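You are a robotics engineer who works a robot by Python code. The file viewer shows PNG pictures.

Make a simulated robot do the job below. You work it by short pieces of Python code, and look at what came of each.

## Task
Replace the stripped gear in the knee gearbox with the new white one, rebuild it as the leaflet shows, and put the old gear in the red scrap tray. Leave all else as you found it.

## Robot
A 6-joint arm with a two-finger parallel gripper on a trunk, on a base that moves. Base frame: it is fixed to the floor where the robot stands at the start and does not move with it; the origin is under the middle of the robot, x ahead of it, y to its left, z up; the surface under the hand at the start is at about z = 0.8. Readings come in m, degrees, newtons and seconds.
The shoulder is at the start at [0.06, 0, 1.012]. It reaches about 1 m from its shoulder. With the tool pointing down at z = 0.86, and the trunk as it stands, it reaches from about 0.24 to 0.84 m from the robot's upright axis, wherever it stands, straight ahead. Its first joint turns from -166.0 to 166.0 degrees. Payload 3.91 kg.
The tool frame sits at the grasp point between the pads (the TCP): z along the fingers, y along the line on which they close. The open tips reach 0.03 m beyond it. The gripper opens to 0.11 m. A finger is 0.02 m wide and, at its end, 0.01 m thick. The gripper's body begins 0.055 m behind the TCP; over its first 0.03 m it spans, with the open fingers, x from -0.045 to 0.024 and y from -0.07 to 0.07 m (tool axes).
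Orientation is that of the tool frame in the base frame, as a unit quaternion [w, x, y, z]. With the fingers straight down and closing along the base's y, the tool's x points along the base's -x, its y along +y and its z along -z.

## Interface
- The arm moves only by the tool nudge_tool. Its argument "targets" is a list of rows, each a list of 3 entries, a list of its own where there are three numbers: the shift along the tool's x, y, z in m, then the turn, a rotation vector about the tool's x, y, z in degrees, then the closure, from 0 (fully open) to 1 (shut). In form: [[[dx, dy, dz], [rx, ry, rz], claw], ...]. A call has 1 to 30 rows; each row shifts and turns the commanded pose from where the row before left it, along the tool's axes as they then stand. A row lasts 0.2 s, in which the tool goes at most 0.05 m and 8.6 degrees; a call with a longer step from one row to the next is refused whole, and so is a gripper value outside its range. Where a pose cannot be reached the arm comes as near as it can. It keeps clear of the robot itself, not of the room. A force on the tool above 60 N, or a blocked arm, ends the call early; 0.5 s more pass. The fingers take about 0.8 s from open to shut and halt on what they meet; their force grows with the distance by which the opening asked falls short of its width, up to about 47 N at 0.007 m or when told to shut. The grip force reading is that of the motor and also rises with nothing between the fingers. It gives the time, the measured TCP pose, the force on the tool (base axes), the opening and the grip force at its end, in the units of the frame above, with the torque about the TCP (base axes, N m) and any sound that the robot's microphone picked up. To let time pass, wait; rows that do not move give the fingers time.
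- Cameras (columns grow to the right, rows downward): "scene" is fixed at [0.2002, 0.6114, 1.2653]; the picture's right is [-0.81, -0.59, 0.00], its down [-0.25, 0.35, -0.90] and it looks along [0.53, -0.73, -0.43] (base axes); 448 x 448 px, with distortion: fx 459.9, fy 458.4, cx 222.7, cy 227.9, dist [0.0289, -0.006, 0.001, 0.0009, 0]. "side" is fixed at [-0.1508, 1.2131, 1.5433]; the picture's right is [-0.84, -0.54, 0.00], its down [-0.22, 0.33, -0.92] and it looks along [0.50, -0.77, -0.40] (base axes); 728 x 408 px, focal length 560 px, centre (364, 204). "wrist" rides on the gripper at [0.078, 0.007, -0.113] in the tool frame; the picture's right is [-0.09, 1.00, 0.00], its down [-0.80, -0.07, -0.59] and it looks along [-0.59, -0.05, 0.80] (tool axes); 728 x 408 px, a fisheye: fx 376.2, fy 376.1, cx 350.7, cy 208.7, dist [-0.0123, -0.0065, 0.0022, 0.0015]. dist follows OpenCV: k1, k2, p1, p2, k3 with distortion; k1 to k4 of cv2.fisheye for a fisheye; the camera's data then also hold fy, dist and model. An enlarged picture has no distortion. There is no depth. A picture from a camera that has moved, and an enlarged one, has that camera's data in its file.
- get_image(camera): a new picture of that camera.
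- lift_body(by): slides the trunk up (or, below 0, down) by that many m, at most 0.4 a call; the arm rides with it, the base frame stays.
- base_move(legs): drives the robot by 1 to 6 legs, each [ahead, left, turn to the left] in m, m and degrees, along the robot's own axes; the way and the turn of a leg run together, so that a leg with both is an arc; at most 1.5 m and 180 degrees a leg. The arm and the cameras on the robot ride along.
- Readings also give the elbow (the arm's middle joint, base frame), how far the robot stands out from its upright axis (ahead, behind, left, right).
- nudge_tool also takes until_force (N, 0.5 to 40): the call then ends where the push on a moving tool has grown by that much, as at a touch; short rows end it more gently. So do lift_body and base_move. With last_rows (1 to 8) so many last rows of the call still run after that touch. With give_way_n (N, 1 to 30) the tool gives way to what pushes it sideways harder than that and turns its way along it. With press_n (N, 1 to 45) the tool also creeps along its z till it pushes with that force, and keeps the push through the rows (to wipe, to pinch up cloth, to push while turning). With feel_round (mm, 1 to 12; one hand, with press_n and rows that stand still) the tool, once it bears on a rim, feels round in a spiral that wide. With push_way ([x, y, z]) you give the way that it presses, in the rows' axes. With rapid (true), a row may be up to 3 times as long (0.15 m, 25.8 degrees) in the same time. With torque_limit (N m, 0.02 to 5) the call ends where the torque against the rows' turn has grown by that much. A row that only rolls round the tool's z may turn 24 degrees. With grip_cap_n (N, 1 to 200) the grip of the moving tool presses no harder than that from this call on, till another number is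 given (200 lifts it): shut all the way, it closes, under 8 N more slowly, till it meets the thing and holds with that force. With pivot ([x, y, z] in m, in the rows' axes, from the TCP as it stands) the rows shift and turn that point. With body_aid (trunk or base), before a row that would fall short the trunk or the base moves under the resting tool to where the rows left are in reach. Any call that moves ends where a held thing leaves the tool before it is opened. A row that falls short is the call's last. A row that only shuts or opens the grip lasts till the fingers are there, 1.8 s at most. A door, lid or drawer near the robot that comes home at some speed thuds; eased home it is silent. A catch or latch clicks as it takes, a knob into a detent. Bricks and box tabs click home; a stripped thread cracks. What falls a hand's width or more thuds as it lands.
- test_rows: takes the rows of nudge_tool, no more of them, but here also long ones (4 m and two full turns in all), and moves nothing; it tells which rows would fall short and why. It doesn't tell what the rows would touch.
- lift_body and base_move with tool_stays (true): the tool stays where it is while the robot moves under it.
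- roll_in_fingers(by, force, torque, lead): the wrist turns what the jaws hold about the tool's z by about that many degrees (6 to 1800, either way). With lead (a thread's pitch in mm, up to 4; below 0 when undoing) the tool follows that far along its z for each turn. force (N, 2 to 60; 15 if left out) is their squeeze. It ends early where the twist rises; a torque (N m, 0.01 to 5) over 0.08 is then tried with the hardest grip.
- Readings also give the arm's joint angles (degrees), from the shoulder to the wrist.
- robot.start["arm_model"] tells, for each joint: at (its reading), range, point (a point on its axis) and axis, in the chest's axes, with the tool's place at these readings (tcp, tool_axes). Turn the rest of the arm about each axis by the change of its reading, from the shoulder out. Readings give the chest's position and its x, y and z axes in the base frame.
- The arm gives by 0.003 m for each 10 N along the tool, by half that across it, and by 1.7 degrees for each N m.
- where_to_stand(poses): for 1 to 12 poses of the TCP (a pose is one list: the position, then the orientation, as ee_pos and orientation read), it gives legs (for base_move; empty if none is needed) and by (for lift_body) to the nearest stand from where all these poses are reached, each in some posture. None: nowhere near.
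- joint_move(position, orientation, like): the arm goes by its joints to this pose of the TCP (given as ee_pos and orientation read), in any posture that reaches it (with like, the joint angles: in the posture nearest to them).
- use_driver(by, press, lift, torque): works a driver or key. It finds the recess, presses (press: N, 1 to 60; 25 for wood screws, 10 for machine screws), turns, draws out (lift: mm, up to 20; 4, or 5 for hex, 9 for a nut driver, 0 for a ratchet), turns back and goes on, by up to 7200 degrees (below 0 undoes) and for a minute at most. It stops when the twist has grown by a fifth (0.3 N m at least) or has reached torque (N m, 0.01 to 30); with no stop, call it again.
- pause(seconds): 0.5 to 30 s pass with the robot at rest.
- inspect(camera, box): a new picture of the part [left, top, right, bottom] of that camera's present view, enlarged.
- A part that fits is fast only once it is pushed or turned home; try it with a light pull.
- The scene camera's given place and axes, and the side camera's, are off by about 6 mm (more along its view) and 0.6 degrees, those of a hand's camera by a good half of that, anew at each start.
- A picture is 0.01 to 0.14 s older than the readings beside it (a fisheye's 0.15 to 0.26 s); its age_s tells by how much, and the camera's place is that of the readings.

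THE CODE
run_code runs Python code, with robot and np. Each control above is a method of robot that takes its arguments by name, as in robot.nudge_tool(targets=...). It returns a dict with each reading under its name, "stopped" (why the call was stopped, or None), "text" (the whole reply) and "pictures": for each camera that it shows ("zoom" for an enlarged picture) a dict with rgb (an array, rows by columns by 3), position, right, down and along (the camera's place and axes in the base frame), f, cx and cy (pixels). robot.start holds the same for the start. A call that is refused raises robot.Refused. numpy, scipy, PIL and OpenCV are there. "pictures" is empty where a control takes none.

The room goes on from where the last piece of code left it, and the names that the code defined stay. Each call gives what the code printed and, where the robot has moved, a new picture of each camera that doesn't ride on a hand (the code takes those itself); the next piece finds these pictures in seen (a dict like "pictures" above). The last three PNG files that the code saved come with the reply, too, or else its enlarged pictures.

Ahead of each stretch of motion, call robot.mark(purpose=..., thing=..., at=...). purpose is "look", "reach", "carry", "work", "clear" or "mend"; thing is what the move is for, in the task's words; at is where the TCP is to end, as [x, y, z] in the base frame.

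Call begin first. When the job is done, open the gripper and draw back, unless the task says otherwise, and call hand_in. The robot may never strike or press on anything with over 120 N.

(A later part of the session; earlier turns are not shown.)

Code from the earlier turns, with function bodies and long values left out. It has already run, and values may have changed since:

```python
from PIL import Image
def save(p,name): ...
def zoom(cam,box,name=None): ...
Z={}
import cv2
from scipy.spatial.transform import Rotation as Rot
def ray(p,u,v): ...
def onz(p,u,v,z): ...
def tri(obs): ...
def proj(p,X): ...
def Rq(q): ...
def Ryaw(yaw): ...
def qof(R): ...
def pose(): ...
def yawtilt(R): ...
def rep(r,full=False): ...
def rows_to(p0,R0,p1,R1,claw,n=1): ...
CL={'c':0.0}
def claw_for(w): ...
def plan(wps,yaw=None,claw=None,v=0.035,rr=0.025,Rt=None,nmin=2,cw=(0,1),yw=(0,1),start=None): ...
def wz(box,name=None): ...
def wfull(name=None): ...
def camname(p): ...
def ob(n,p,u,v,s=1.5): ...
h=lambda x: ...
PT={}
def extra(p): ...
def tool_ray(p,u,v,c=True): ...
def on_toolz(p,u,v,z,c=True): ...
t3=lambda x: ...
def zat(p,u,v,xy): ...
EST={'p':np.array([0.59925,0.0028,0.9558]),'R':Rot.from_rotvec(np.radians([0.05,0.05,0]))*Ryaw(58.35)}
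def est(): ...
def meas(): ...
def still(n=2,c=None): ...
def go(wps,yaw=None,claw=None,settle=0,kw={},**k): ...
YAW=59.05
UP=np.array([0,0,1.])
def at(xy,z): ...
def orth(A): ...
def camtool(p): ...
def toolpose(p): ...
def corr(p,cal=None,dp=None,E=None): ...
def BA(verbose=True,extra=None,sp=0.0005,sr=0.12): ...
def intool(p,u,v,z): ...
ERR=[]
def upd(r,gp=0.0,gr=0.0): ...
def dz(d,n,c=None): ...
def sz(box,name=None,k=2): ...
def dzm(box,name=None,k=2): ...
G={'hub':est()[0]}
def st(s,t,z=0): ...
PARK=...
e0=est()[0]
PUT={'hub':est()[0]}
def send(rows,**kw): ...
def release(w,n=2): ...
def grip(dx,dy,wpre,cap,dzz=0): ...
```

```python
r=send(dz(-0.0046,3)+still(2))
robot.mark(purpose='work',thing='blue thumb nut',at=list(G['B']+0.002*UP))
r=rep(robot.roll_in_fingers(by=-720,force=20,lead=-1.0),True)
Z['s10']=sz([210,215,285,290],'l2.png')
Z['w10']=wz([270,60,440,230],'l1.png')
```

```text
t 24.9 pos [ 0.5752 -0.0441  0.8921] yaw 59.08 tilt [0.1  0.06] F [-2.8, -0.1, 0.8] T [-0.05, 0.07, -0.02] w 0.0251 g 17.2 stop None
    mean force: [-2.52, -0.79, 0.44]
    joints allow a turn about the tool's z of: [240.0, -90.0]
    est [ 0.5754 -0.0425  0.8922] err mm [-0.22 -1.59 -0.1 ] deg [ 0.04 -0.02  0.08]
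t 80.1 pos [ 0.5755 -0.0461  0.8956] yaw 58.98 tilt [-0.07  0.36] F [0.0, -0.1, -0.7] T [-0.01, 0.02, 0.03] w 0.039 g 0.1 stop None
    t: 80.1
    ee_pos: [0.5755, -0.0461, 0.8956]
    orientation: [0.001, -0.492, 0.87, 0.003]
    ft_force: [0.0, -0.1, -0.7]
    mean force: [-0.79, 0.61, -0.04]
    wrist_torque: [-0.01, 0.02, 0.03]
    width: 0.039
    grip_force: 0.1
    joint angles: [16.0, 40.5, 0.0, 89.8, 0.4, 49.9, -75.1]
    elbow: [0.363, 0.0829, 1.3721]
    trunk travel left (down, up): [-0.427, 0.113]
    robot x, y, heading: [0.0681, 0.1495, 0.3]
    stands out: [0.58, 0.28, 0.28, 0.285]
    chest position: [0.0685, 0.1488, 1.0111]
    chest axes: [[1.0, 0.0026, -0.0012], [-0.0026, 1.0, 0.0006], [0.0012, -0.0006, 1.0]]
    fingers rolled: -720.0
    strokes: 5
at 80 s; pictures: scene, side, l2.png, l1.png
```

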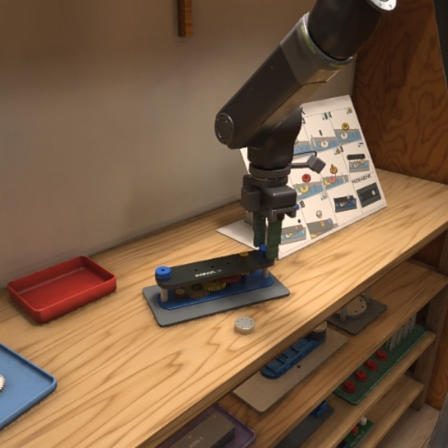

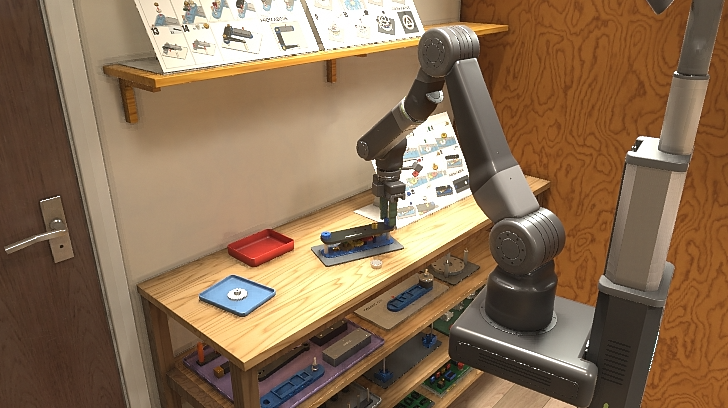

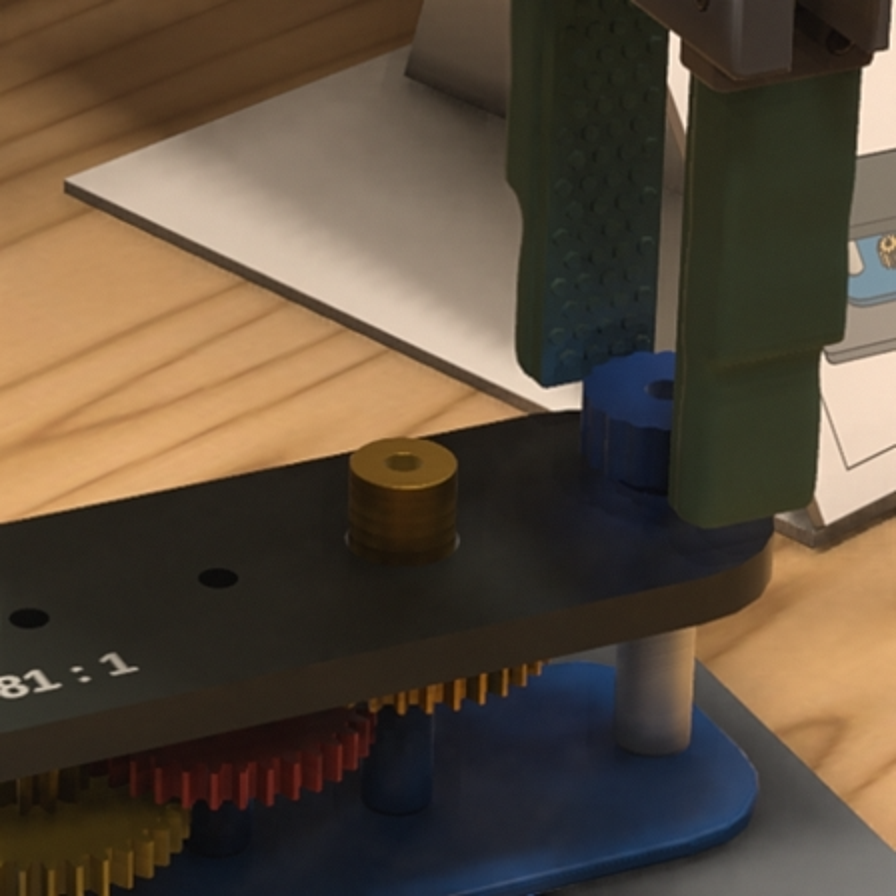

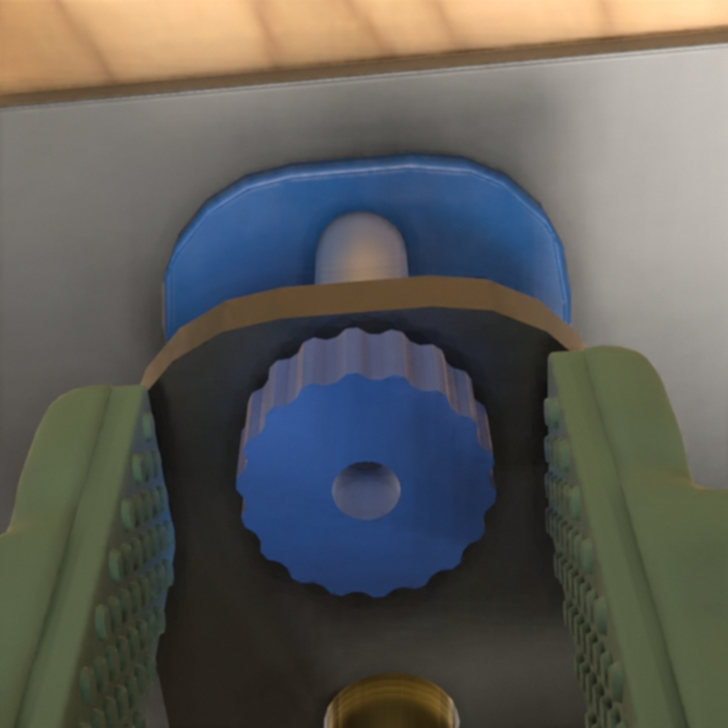

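```python
d=intool(Z['w10'],366.5,490.5,PT['B'][2]+0.002);print(d*1000,toolpose(Z['w10'])[0])
EST['p']=toolpose(Z['w10'])[0].copy();CL['c']=claw_for(0.039)
r=send([[[float(d[0]),float(d[1]),0.0015],[0,0,0],claw_for(0.034)]])
r=rep(robot.roll_in_fingers(by=-1800,force=20,lead=-1.0))
Z['s11']=sz([210,215,285,290],'l2.png')
Z['w11']=wz([270,60,440,230],'l1.png')
```

```text
[-0.041  1.166 19.106] [ 0.5758 -0.0459  0.8954]
t 80.8 pos [ 0.5749 -0.0456  0.8928] yaw 58.98 tilt [-0.23  0.4 ] F [1.2, -0.2, -0.2] T [-0.02, -0.02, 0.02] w 0.0352 g 0.1 stop None
    joints allow a turn about the tool's z of: [240.0, -90.0]
    est [ 0.5748 -0.0452  0.8939] err mm [ 0.1  -0.37 -1.05] deg [ 0.38  0.31 -0.02]
t 135.4 pos [ 0.5765 -0.0445  0.8995] yaw 129.33 tilt [-0.52  0.25] F [-0.1, 0.0, -0.4] T [-0.02, -0.01, 0.0] w 0.0254 g 16.7 stop it has come off its thread and is still held
    fingers rolled: -790.0
    strokes: 5
    stopped: it has come off its thread and is still held
at 135 s; pictures: scene, side, l2.png, l1.png
```

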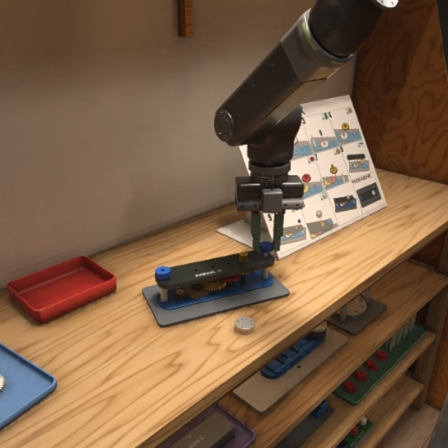

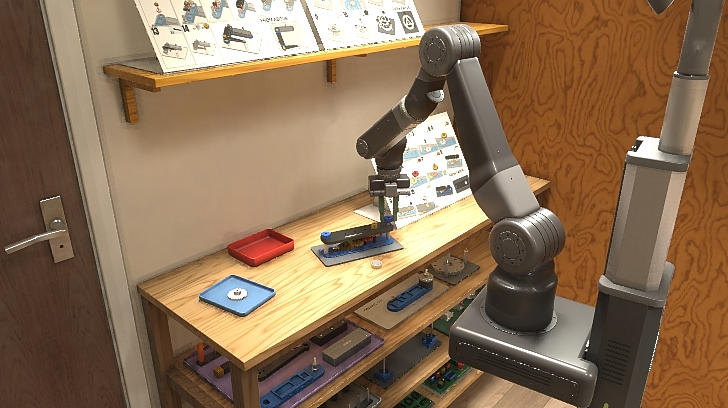

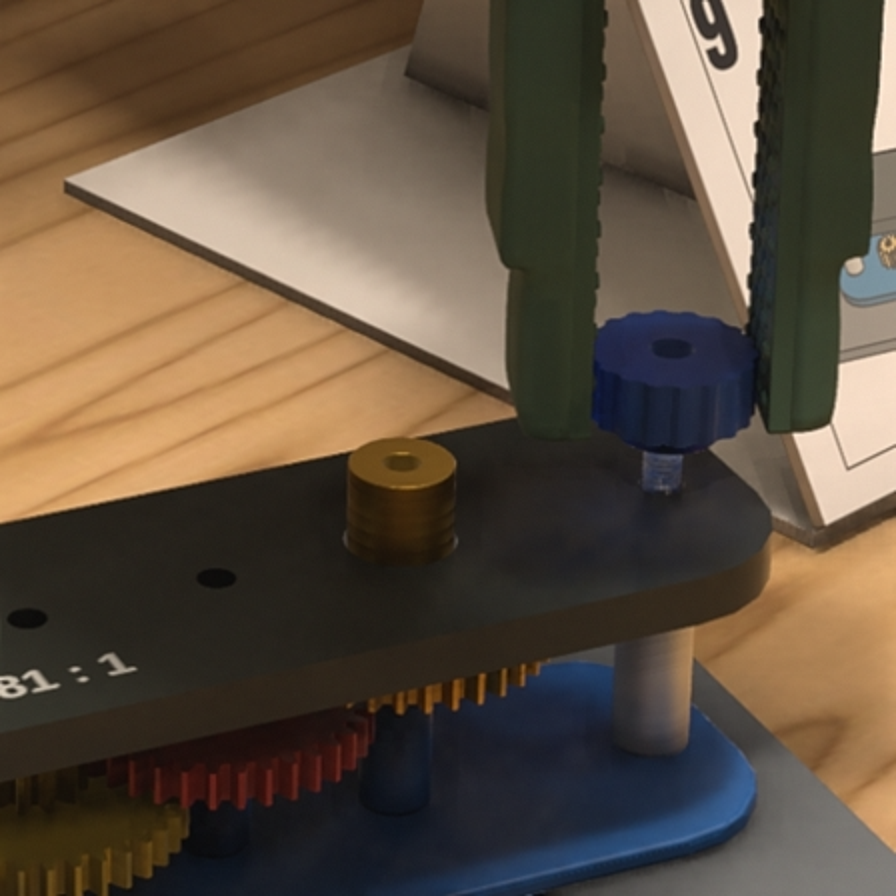

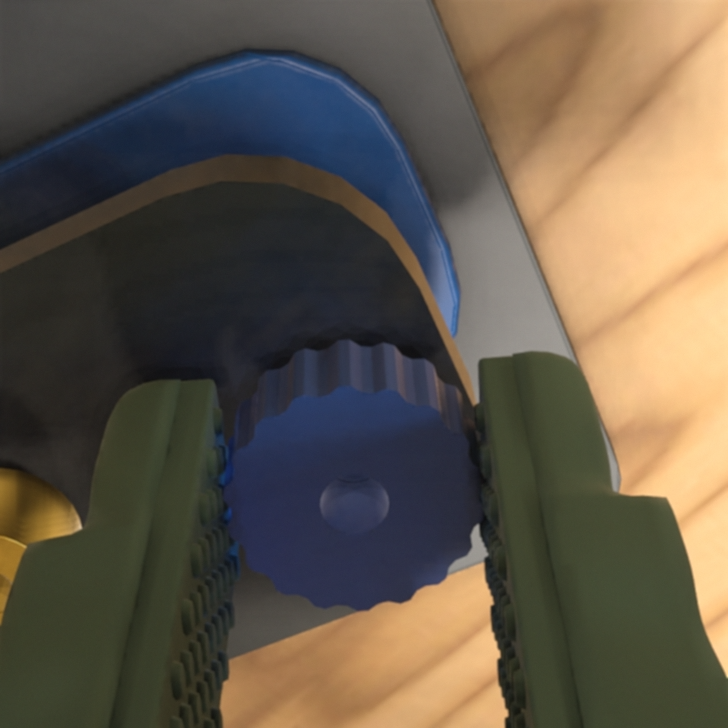

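```python
E=toolpose(Z['w11']);print(E[0],yawtilt(E[1]))
EST['p']=E[0].copy();EST['R']=E[1];CL['c']=1.0
def setdown(name,zc,zhi,pre=0.004,yaw=YAW,rr=[0.018,0.04],f=2.5,xy=None,v=0.03,yw=(0.1,0.8)):
    xy=PARK[name] if xy is None else xy
    r=go([at(est()[0],zhi),at(xy,zhi),at(xy,zc+pre)],yaw=yaw,rr=rr,v=v,yw=yw)
    n=int(round((pre+0.004)/0.001))
    r=send(dz(-n*0.001,n),until_force=f)
    PUT[name]=est()[0]
    return r
robot.mark(purpose='carry',thing='blue thumb nut',at=list(at(PARK['B'],0.835)))
r=setdown('B',0.8348,0.935)
Z['w12']=wz([270,60,440,230],'l1.png')
```

```text
[ 0.575  -0.0445  0.9001] (np.float64(129.28822502977522), array([-0.5732,  0.2603]))
t 139.2 pos [0.5511 0.1363 0.8378] yaw 59.33 tilt [ 0.01 -0.26] F [-0.5, 0.1, -0.7] T [0.0, 0.0, -0.02] w 0.0254 g 17.0 stop None
    joints allow a turn about the tool's z of: [220.0, -120.0]
    est [0.5515 0.1338 0.8388] err mm [-0.45  2.53 -1.  ] deg [-0.26 -0.01  0.28]
t 141.1 pos [0.5513 0.1341 0.8343] yaw 59.33 tilt [ 0.01 -0.26] F [1.3, 0.5, 1.5] T [-0.01, 0.0, 0.02] w 0.0254 g 16.7 stop stopped in row 7: the force on the tool changed by as much as was asked; the commanded pose now lies on the row's line, as far along as the tool got
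    joints allow a turn about the tool's z of: [220.0, -120.0]
    stopped in row 7: the force on the tool changed by as much as was asked; the commanded pose now lies on the row's line, as far along as the tool got
    est [0.5515 0.1338 0.8343] err mm [-0.25  0.33  0.  ] deg [-0.26 -0.01  0.28]
at 141 s; pictures: scene, side, l1.png
```

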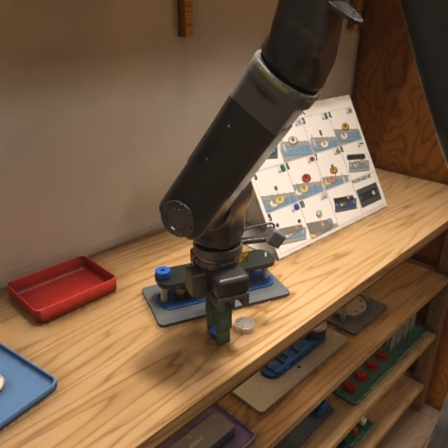

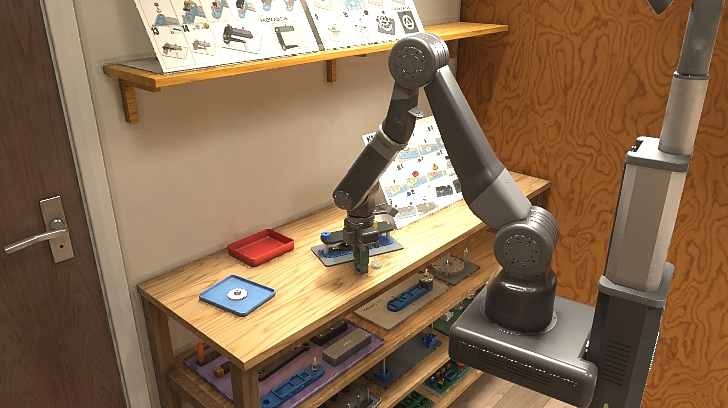

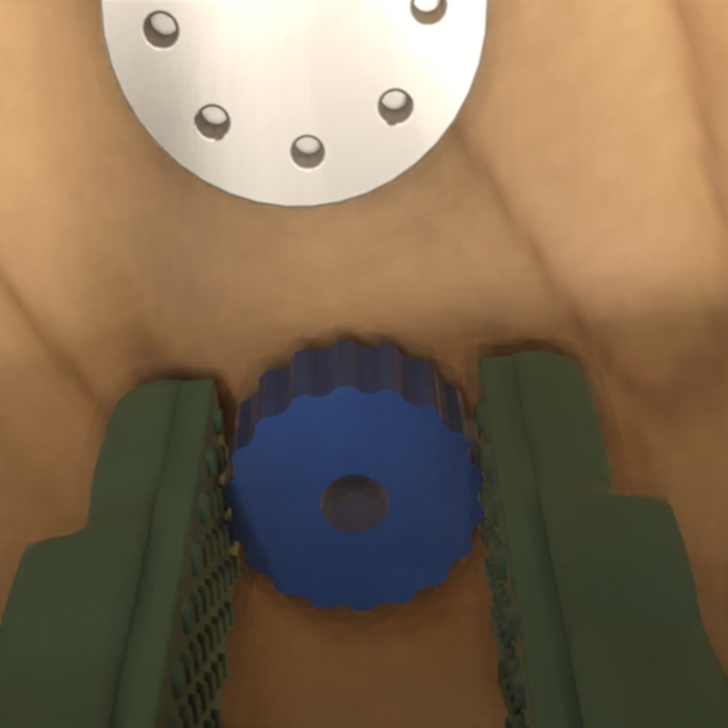

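```python
robot.mark(purpose='clear',thing='blue thumb nut',at=list(at(PUT['B'],0.90)))
r=send(release(0.040,1))
robot.mark(purpose='reach',thing='second blue thumb nut',at=list(at(PT['A'],0.892)))
r=go([at(PUT['B'],0.925),at(PT['A'],0.925),at(PT['A'],0.8918)],rr=[0.035,0.02],v=0.03,settle=3,yaw=YAW)
Z['w13']=wz([270,60,440,230],'l1.png')
print(proj(corr(Z['w13'],E=est()),PT['A']),camtool(Z['w13'])[0])
Z['s13']=sz([135,230,210,305],'l2.png')
```

```text
t 141.7 pos [0.5505 0.1337 0.8342] yaw 59.33 tilt [-0.14 -0.21] F [0.2, 0.6, 0.4] T [0.01, 0.01, -0.02] w 0.0404 g 0.0 stop None
    mean force: [0.21, -0.38, 0.52]
    joints allow a turn about the tool's z of: [220.0, -120.0]
    est [0.5515 0.1338 0.8343] err mm [-1.05 -0.07 -0.1 ] deg [-0.21  0.14  0.28]
t 144.6 pos [0.675  0.1208 0.8903] yaw 59.33 tilt [-0.14 -0.21] F [0.4, -0.2, -0.7] T [0.03, 0.01, 0.0] w 0.0404 g 0.0 stop None
    mean force: [-0.23, 0.11, 0.17]
    joints allow a turn about the tool's z of: [220.0, -110.0]
    est [0.6748 0.1208 0.8918] err mm [ 0.25 -0.05 -1.5 ] deg [-0.21  0.14  0.28]
[[354.8984 498.8809]] [0.6747 0.1218 0.89  ]
at 145 s; pictures: scene, side, l1.png, l2.png
```

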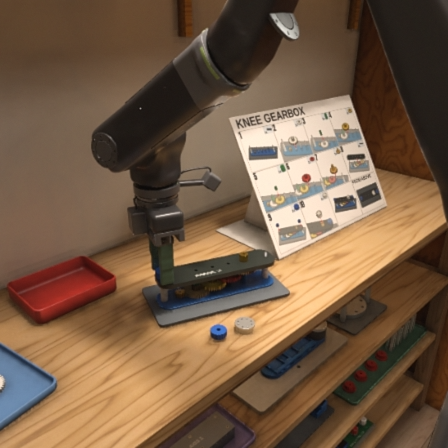

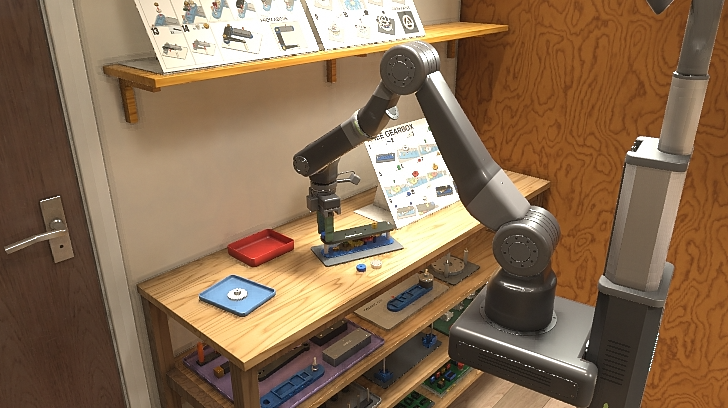

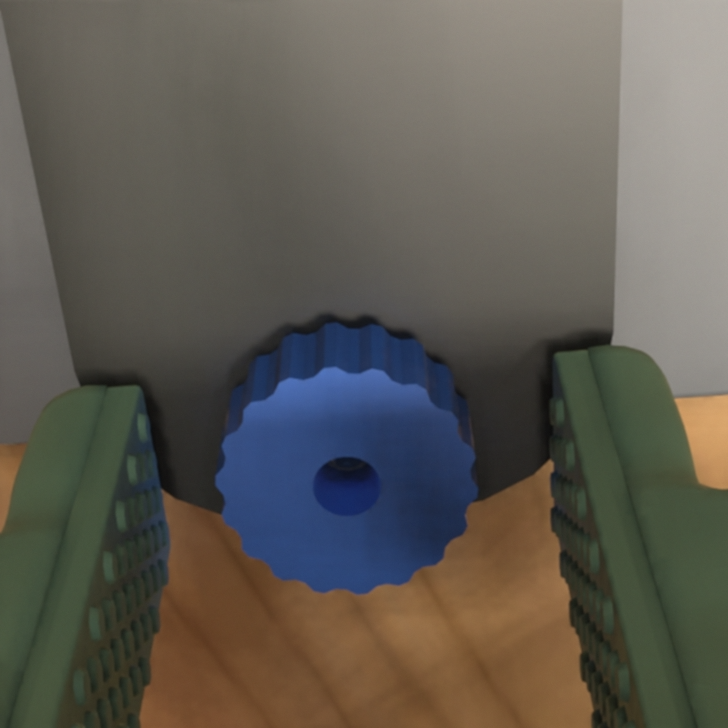

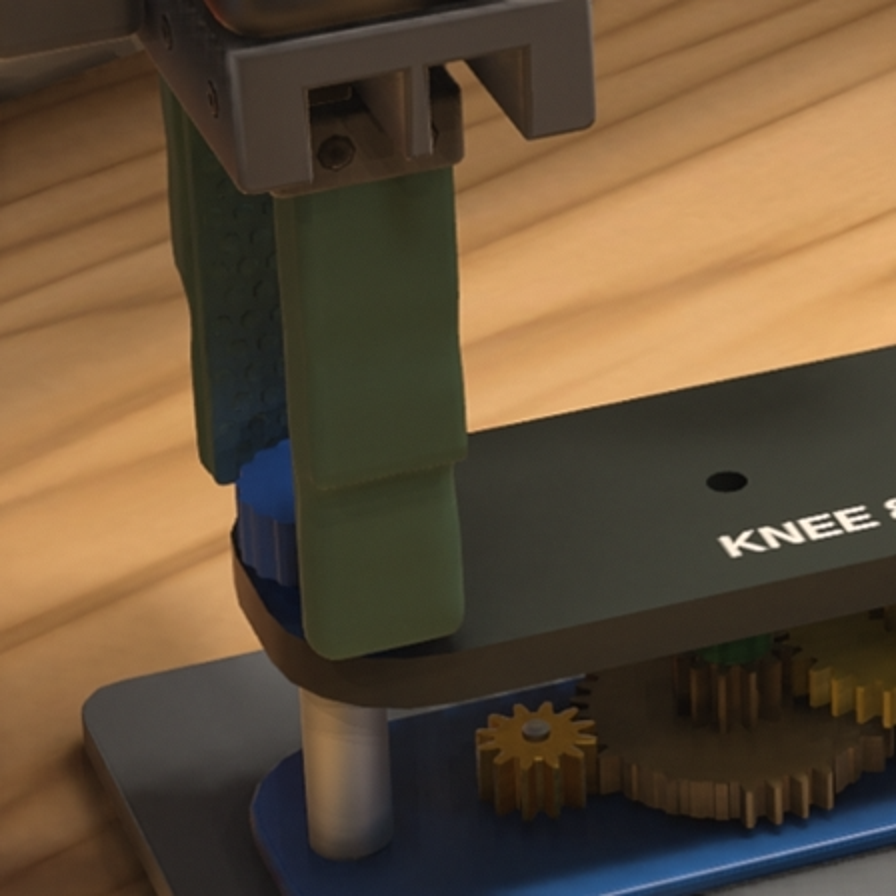

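```python
d=intool(Z['w13'],347,487,PT['A'][2]);print(d*1000,toolpose(Z['w13'])[0])
r=send([[[float(d[0]),float(d[1]),-0.0006],[0,0,0],claw_for(0.034)]]+still(2,claw_for(0.034)))
Z['w14']=wz([270,60,440,230],'l3.png')
G['A']=est()[0]
robot.mark(purpose='work',thing='second blue thumb nut',at=list(G['A']+0.008*UP))
r=rep(robot.roll_in_fingers(by=-1800,force=20,lead=-1.0))
Z['s15']=sz([135,230,210,305],'l2.png')
Z['w15']=wz([270,60,440,230],'l1.png')
```

```text
[ 2.3816 -0.5754 15.9635] [0.6748 0.1213 0.8902]
t 145.3 pos [0.6748 0.1199 0.8927] yaw 58.67 tilt [-0.14 -0.21] F [-0.5, 0.2, -0.4] T [-0.01, -0.02, 0.02] w 0.0359 g 0.0 stop None
    mean force: [-0.26, 0.03, -0.1]
    joints allow a turn about the tool's z of: [220.0, -110.0]
    est [0.674  0.1185 0.8924] err mm [0.78 1.39 0.3 ] deg [-0.21  0.14 -0.38]
t 215.8 pos [0.6751 0.1197 0.8937] yaw 150.09 tilt [0.62 0.55] F [0.2, 0.2, 0.1] T [0.02, 0.01, 0.02] w 0.0399 g 0.1 stop None
    mean force: [0.01, 0.2, -0.24]
    fingers rolled: -990.0
    strokes: 7
at 216 s; pictures: scene, side, l3.png, l2.png, l1.png
```

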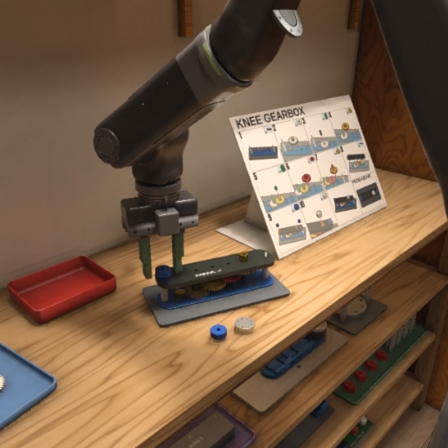

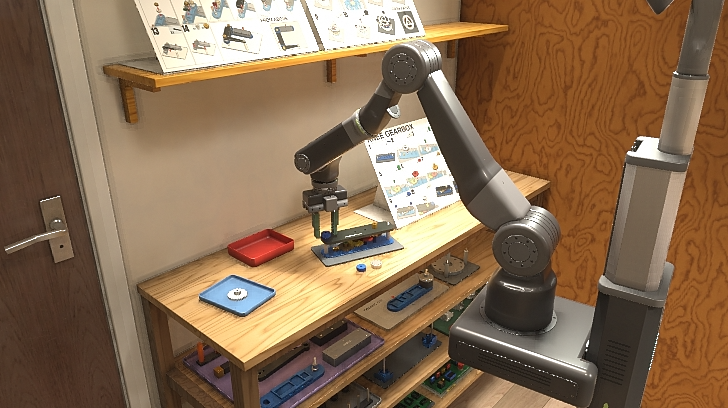

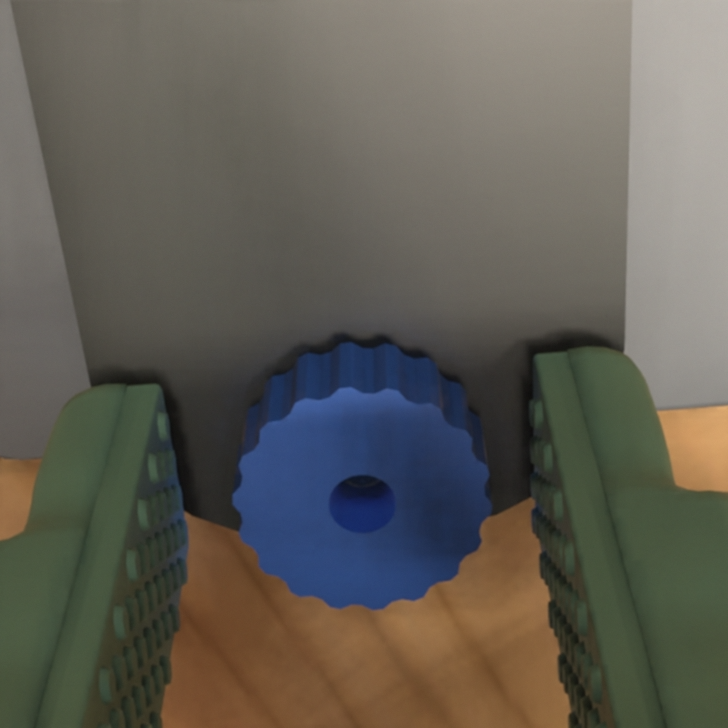

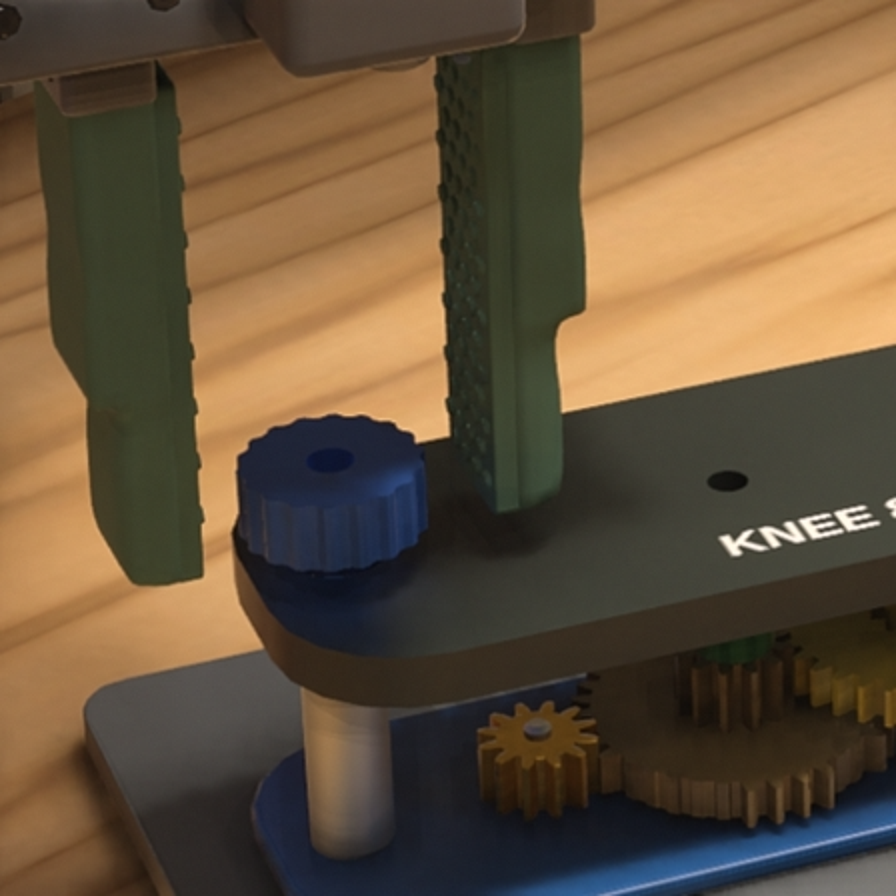

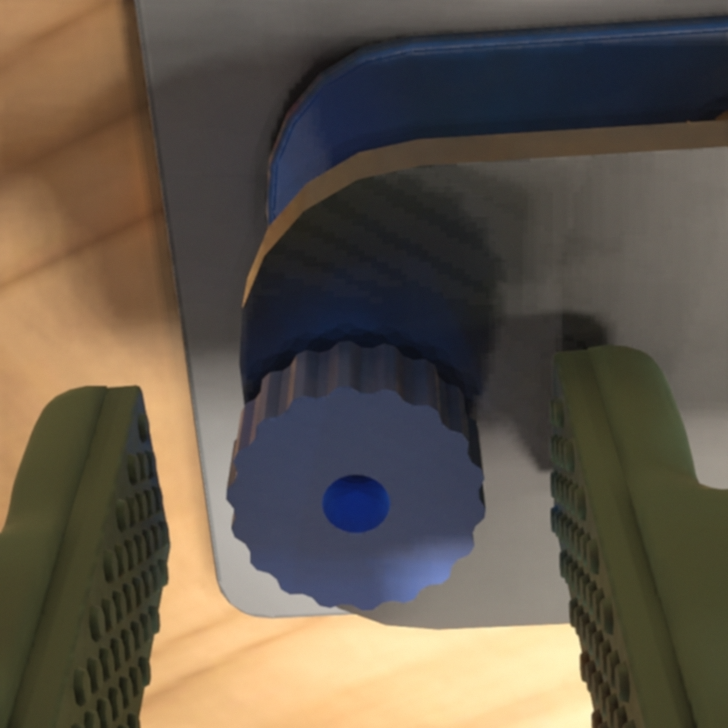

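```python
r=rep(robot.roll_in_fingers(by=-900,force=20,lead=-1.0))
Z['s16']=sz([135,230,210,305],'l2.png')
Z['w16']=wz([270,60,440,230],'l1.png')
```

```text
t 257.8 pos [0.6747 0.1198 0.9026] yaw 150.34 tilt [-0.49  0.84] F [1.3, -0.2, -0.4] T [0.04, 0.0, 0.01] w 0.0249 g 16.6 stop it has come off its thread and is still held
    fingers rolled: -540.0
    strokes: 4
    stopped: it has come off its thread and is still held
at 258 s; pictures: scene, side, l2.png, l1.png
```

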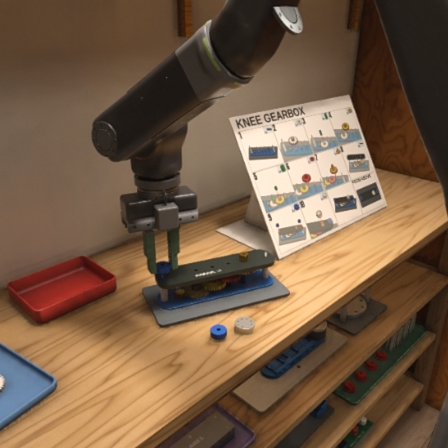

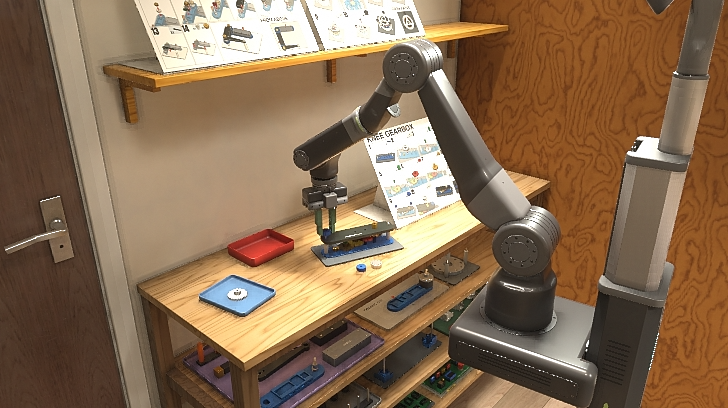

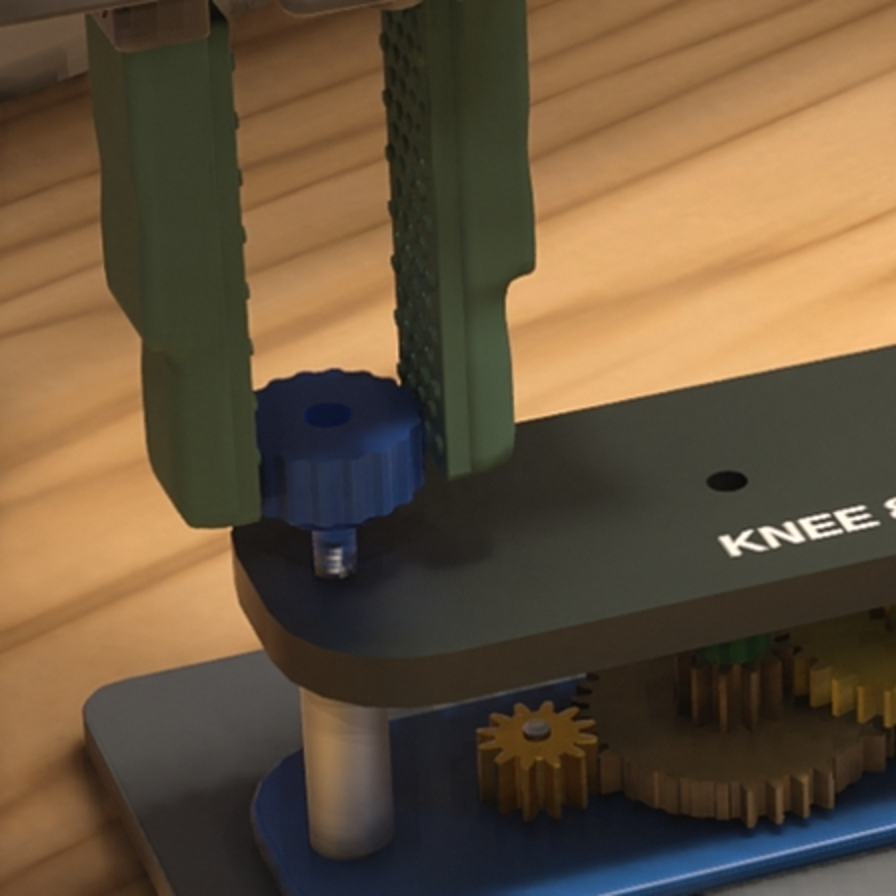

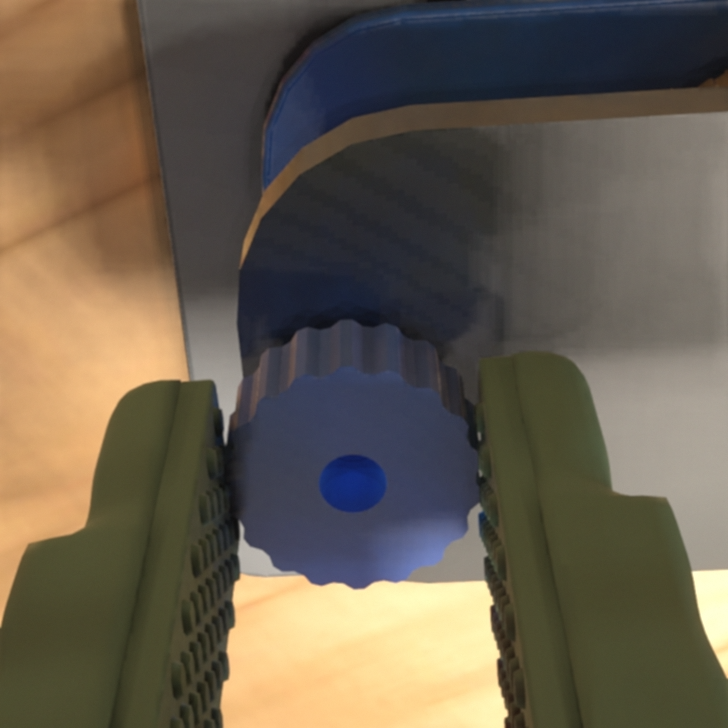

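```python
E=toolpose(Z['w16']);print(E[0],yawtilt(E[1]))
EST['p']=E[0].copy();EST['R']=E[1];CL['c']=1.0
robot.mark(purpose='carry',thing='second blue thumb nut',at=list(at(PARK['A'],0.836)))
r=setdown('A',0.8355,0.93,pre=0.006)
Z['w17']=wz([270,60,440,230],'l1.png')
```

```text
[0.6738 0.1199 0.9025] (np.float64(150.30956686883698), array([-0.5051,  0.8268]))
t 262.8 pos [0.5706 0.1694 0.8408] yaw 58.92 tilt [0.1  0.06] F [0.6, 0.3, -1.1] T [0.0, 0.03, 0.02] w 0.0249 g 17.1 stop None
    joints allow a turn about the tool's z of: [220.0, -120.0]
    est [0.5721 0.1681 0.8415] err mm [-1.52  1.33 -0.7 ] deg [ 0.06 -0.1  -0.13]
t 264.8 pos [0.5697 0.1675 0.8362] yaw 58.92 tilt [0.1  0.06] F [0.8, 0.9, 0.5] T [-0.03, 0.01, -0.03] w 0.0249 g 16.3 stop stopped in row 7: the force on the tool changed by as much as was asked; the commanded pose now lies on the row's line, as far along as the tool got
    joints allow a turn about the tool's z of: [220.0, -120.0]
    stopped in row 7: the force on the tool changed by as much as was asked; the commanded pose now lies on the row's line, as far along as the tool got
    est [0.5721 0.1681 0.8362] err mm [-2.42 -0.57  0.  ] deg [ 0.06 -0.1  -0.13]
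at 265 s; pictures: scene, side, l1.png
```

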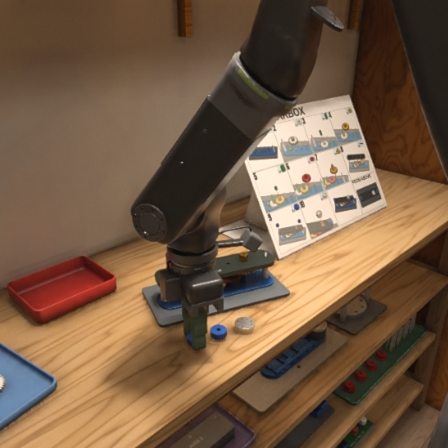

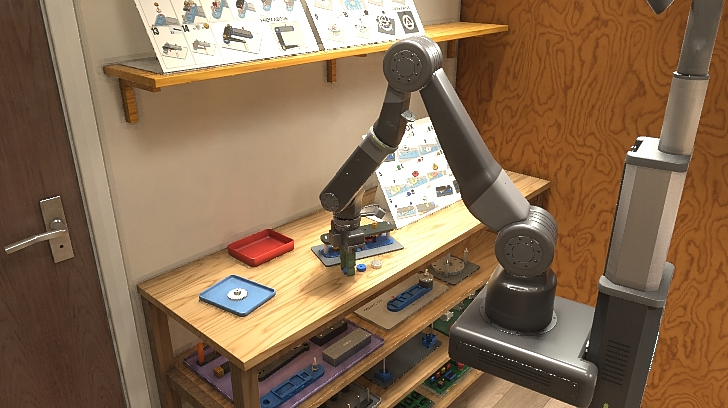

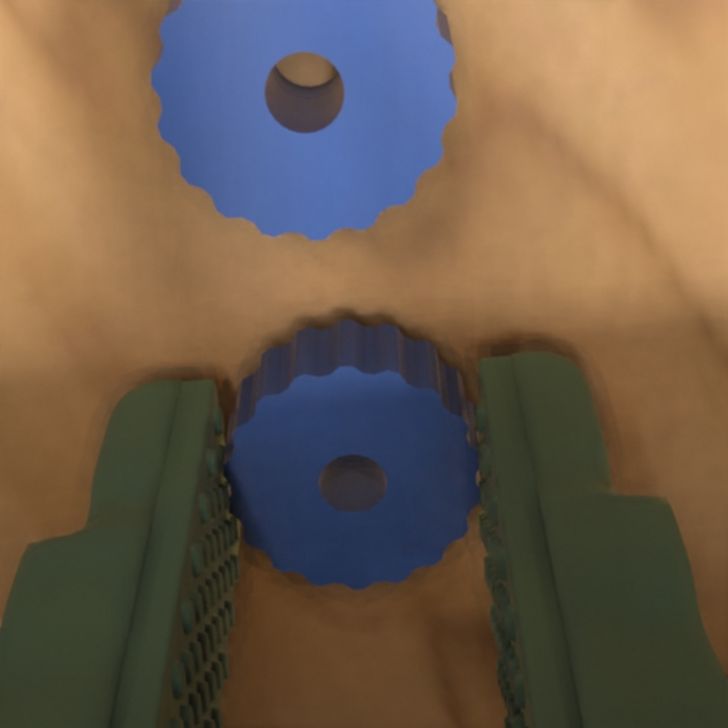

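```python
EST['p']=EST['p']+np.array([-0.0015,0.0002,0]);PUT['A']=est()[0]
robot.mark(purpose='clear',thing='second blue thumb nut',at=list(at(PUT['A'],0.90)))
r=send(release(0.040,1))
PC=st(0.096,0.0003)
robot.mark(purpose='reach',thing='top plate',at=list(at(PC,0.8803)))
r=go([at(PUT['A'],0.925),at(PC,0.925),at(PC,0.8803)],rr=[0.035,0.02],v=0.028,settle=3,yaw=YAW,claw=claw_for(0.074),cw=(0.15,0.5))
Z['w18']=wz([230,0,480,250],'l1.png')
print(proj(corr(Z['w18'],E=est()),[PT['h3'],PT['h2'],PT['h1']]),camtool(Z['w18'])[0])
Z['s18']=sz([175,220,265,310],'l2.png')
```

```text
t 265.3 pos [0.5697 0.1679 0.836 ] yaw 58.92 tilt [0.04 0.16] F [0.3, -0.2, 0.3] T [0.0, -0.02, -0.04] w 0.0399 g 0.1 stop None
    mean force: [-0.09, -0.15, 0.41]
    joints allow a turn about the tool's z of: [220.0, -120.0]
    est [0.5706 0.1683 0.8362] err mm [-0.92 -0.37 -0.2 ] deg [ 0.16 -0.04 -0.13]
t 268.6 pos [0.6245 0.0357 0.8815] yaw 58.92 tilt [0.1  0.06] F [0.7, 0.3, 0.9] T [0.02, 0.0, 0.0] w 0.0736 g 0.0 stop None
    mean force: [0.34, 0.15, 0.18]
    joints allow a turn about the tool's z of: [230.0, -100.0]
    est [0.6247 0.0386 0.8803] err mm [-0.21 -2.89  1.2 ] deg [ 0.06 -0.1  -0.13]
[[341.4366 390.7553]
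 [357.8656 561.1967]
 [371.1892 696.6231]] [0.6239 0.0358 0.8803]
at 269 s; pictures: scene, side, l1.png, l2.png
```

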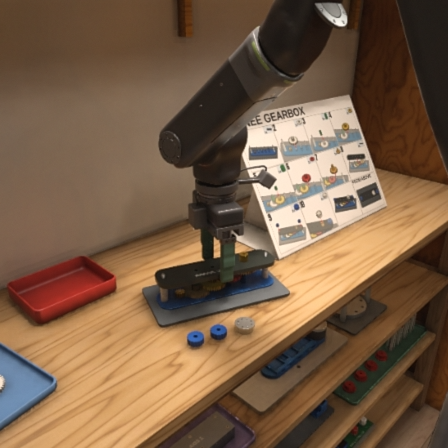

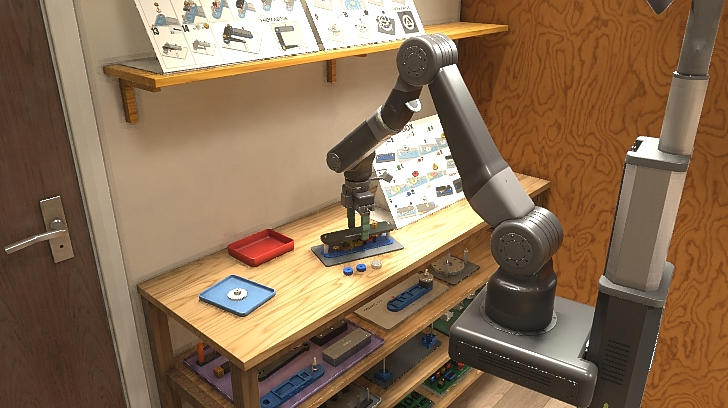

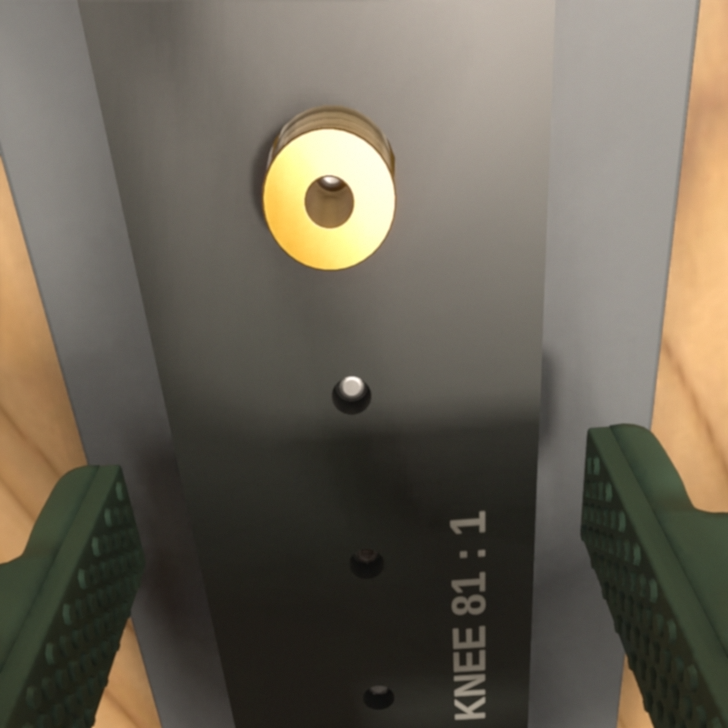

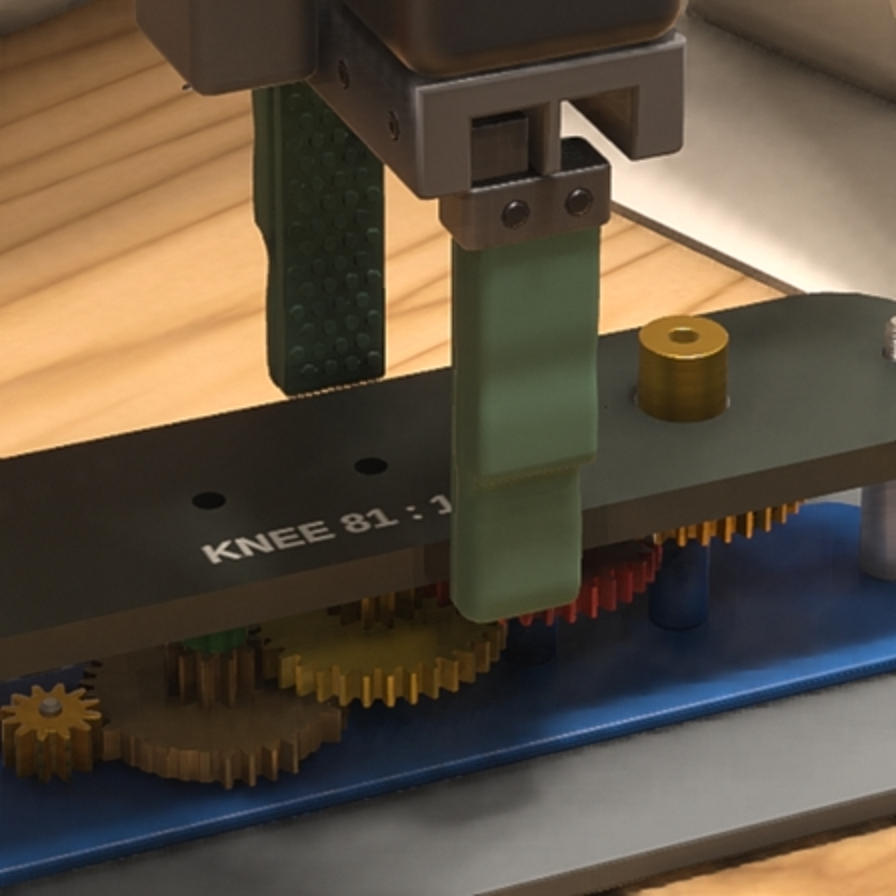

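```python
E0=(np.zeros(3),Rot.identity())
def tcam(p): return corr(p,E=E0)
def tp(p,u,v,zt): return onz(tcam(p),u,v,zt)
for zt in (0.019,0.020,0.021):
    a=[tp(Z['w18'],u,v,zt)*1000 for u,v in [(351.7,394.5),(366.8,562.5),(378.8,697)]]
    print(zt,a,np.linalg.norm(a[0]-a[2]))
def edge_pts(p,v_list,u0,u1,half=12):
    g=cv2.GaussianBlur(p['rgb'].astype(np.float32),(0,0),1.0);out=[]
    for v in v_list:
        uc=int(u0+(u1-u0)*(v-v_list[0])/(v_list[-1]-v_list[0]))
        row=g[v-2:v+3,uc-half:uc+half+1].mean(0);d=np.linalg.norm(row[2:]-row[:-2],axis=1);i=int(np.argmax(d[1:-1]))+1
        sub=0.5*(d[i-1]-d[i+1])/(d[i-1]-2*d[i]+d[i+1]);out.append((uc-half+1+i+sub,v))
    return out
vs=list(range(20,721,50))
L=np.array([tp(Z['w18'],u,v,0.020) for u,v in edge_pts(Z['w18'],vs,82,232)])*1000
Rr=np.array([tp(Z['w18'],u,v,0.020) for u,v in edge_pts(Z['w18'],vs,554,528)])*1000
print(np.c_[L[:,:2],Rr[:,:2]])
```

```text
0.019 [array([21.7711,  1.1475, 19.    ]), array([-7.7261,  1.0605, 19.    ]), array([-37.3996,   0.9568,  19.    ])] 59.171023034563596
0.02 [array([21.3468,  1.1092, 20.    ]), array([-8.3791,  1.0216, 20.    ]), array([-38.2827,   0.917 ,  20.    ])] 59.629780077473974
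0.021 [array([20.9224,  1.0709, 21.    ]), array([-9.0322,  0.9826, 21.    ]), array([-39.1658,   0.8772,  21.    ])] 60.08853712038436
[[ 70.7141 -26.6145  65.7805  28.9641]
 [ 65.5774 -26.6485  60.6477  28.9417]
 [ 60.146  -26.6595  55.2227  28.918 ]
 [ 54.3956 -26.6649  49.4749  28.9459]
 [ 48.2989 -26.6819  43.3876  28.8899]
 [ 41.8252 -26.7291  36.9158  28.8916]
 [ 34.9327 -26.7489  30.0316  28.8528]
 [ 27.5819 -26.763   22.6885  28.8317]
 [ 19.7254 -26.7693  14.8444  28.7709]
 [ 11.3167 -26.8525   6.44    28.733 ]
 [  2.3026 -27.1088  -2.5846  28.695 ]
 [ -7.4511 -26.8221 -12.3002  28.6538]
 [-17.9458 -26.9198 -22.7917  28.6356]
 [-29.3184 -26.9388 -34.1507  28.5875]
 [-41.673  -26.9813 -46.494   28.5523]]
at 269 s; pictures: none, as the robot has not moved
```

```python
rows=[[[-0.0005,0.001,0.0007],[0,0,0.2],claw_for(0.063)],[[0,0,0],[0,0,0],claw_for(0.063)],[[0,0,0],[0,0,0],1.0]]+still(2,1.0)
r=send(rows,grip_cap_n=38)
Z['w19']=wz([230,0,480,250]);Z['w19f']=wfull()
Z['s19']=sz([140,215,290,335])
G['plate']=est()
robot.mark(purpose='work',thing='top plate',at=list(est()[0]+0.02*UP))
r=send(dz(0.004,2)+dz(0.016,5)+still(2),until_force=9)
Z['w20']=wz([230,0,480,250],'l1.png');Z['w20f']=wfull()
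Z['s20a']=sz([140,225,215,300]);Z['s20b']=sz([210,215,285,290])
Image.fromarray(np.hstack([Z['s20a']['rgb'],Z['s20b']['rgb']])).resize((1792,896),Image.BICUBIC).save('l2.png')
Z['d20']=dzm([297,202,418,270])
```

```text
t 270.2 pos [0.6246 0.0377 0.8795] yaw 59.08 tilt [ 0.16 -0.04] F [1.2, 0.3, 1.8] T [-0.19, 0.14, -0.02] w 0.0551 g 36.4 stop None
    mean force: [-0.04, -0.69, 0.28]
    joints allow a turn about the tool's z of: [230.0, -100.0]
    est [0.6241 0.0395 0.8796] err mm [ 0.49 -1.83 -0.1 ] deg [-0.04 -0.16  0.23]
t 272.2 pos [0.6253 0.0397 0.8984] yaw 58.98 tilt [ 0.21 -0.14] F [-0.1, -1.2, -0.6] T [0.0, 0.02, -0.03] w 0.0551 g 37.2 stop None
    mean force: [0.16, -0.09, -0.55]
    joints allow a turn about the tool's z of: [230.0, -100.0]
    est [0.6241 0.0395 0.8996] err mm [ 1.19  0.17 -1.2 ] deg [-0.14 -0.21  0.13]
at 272 s; pictures: scene, side, l1.png, l2.png
```

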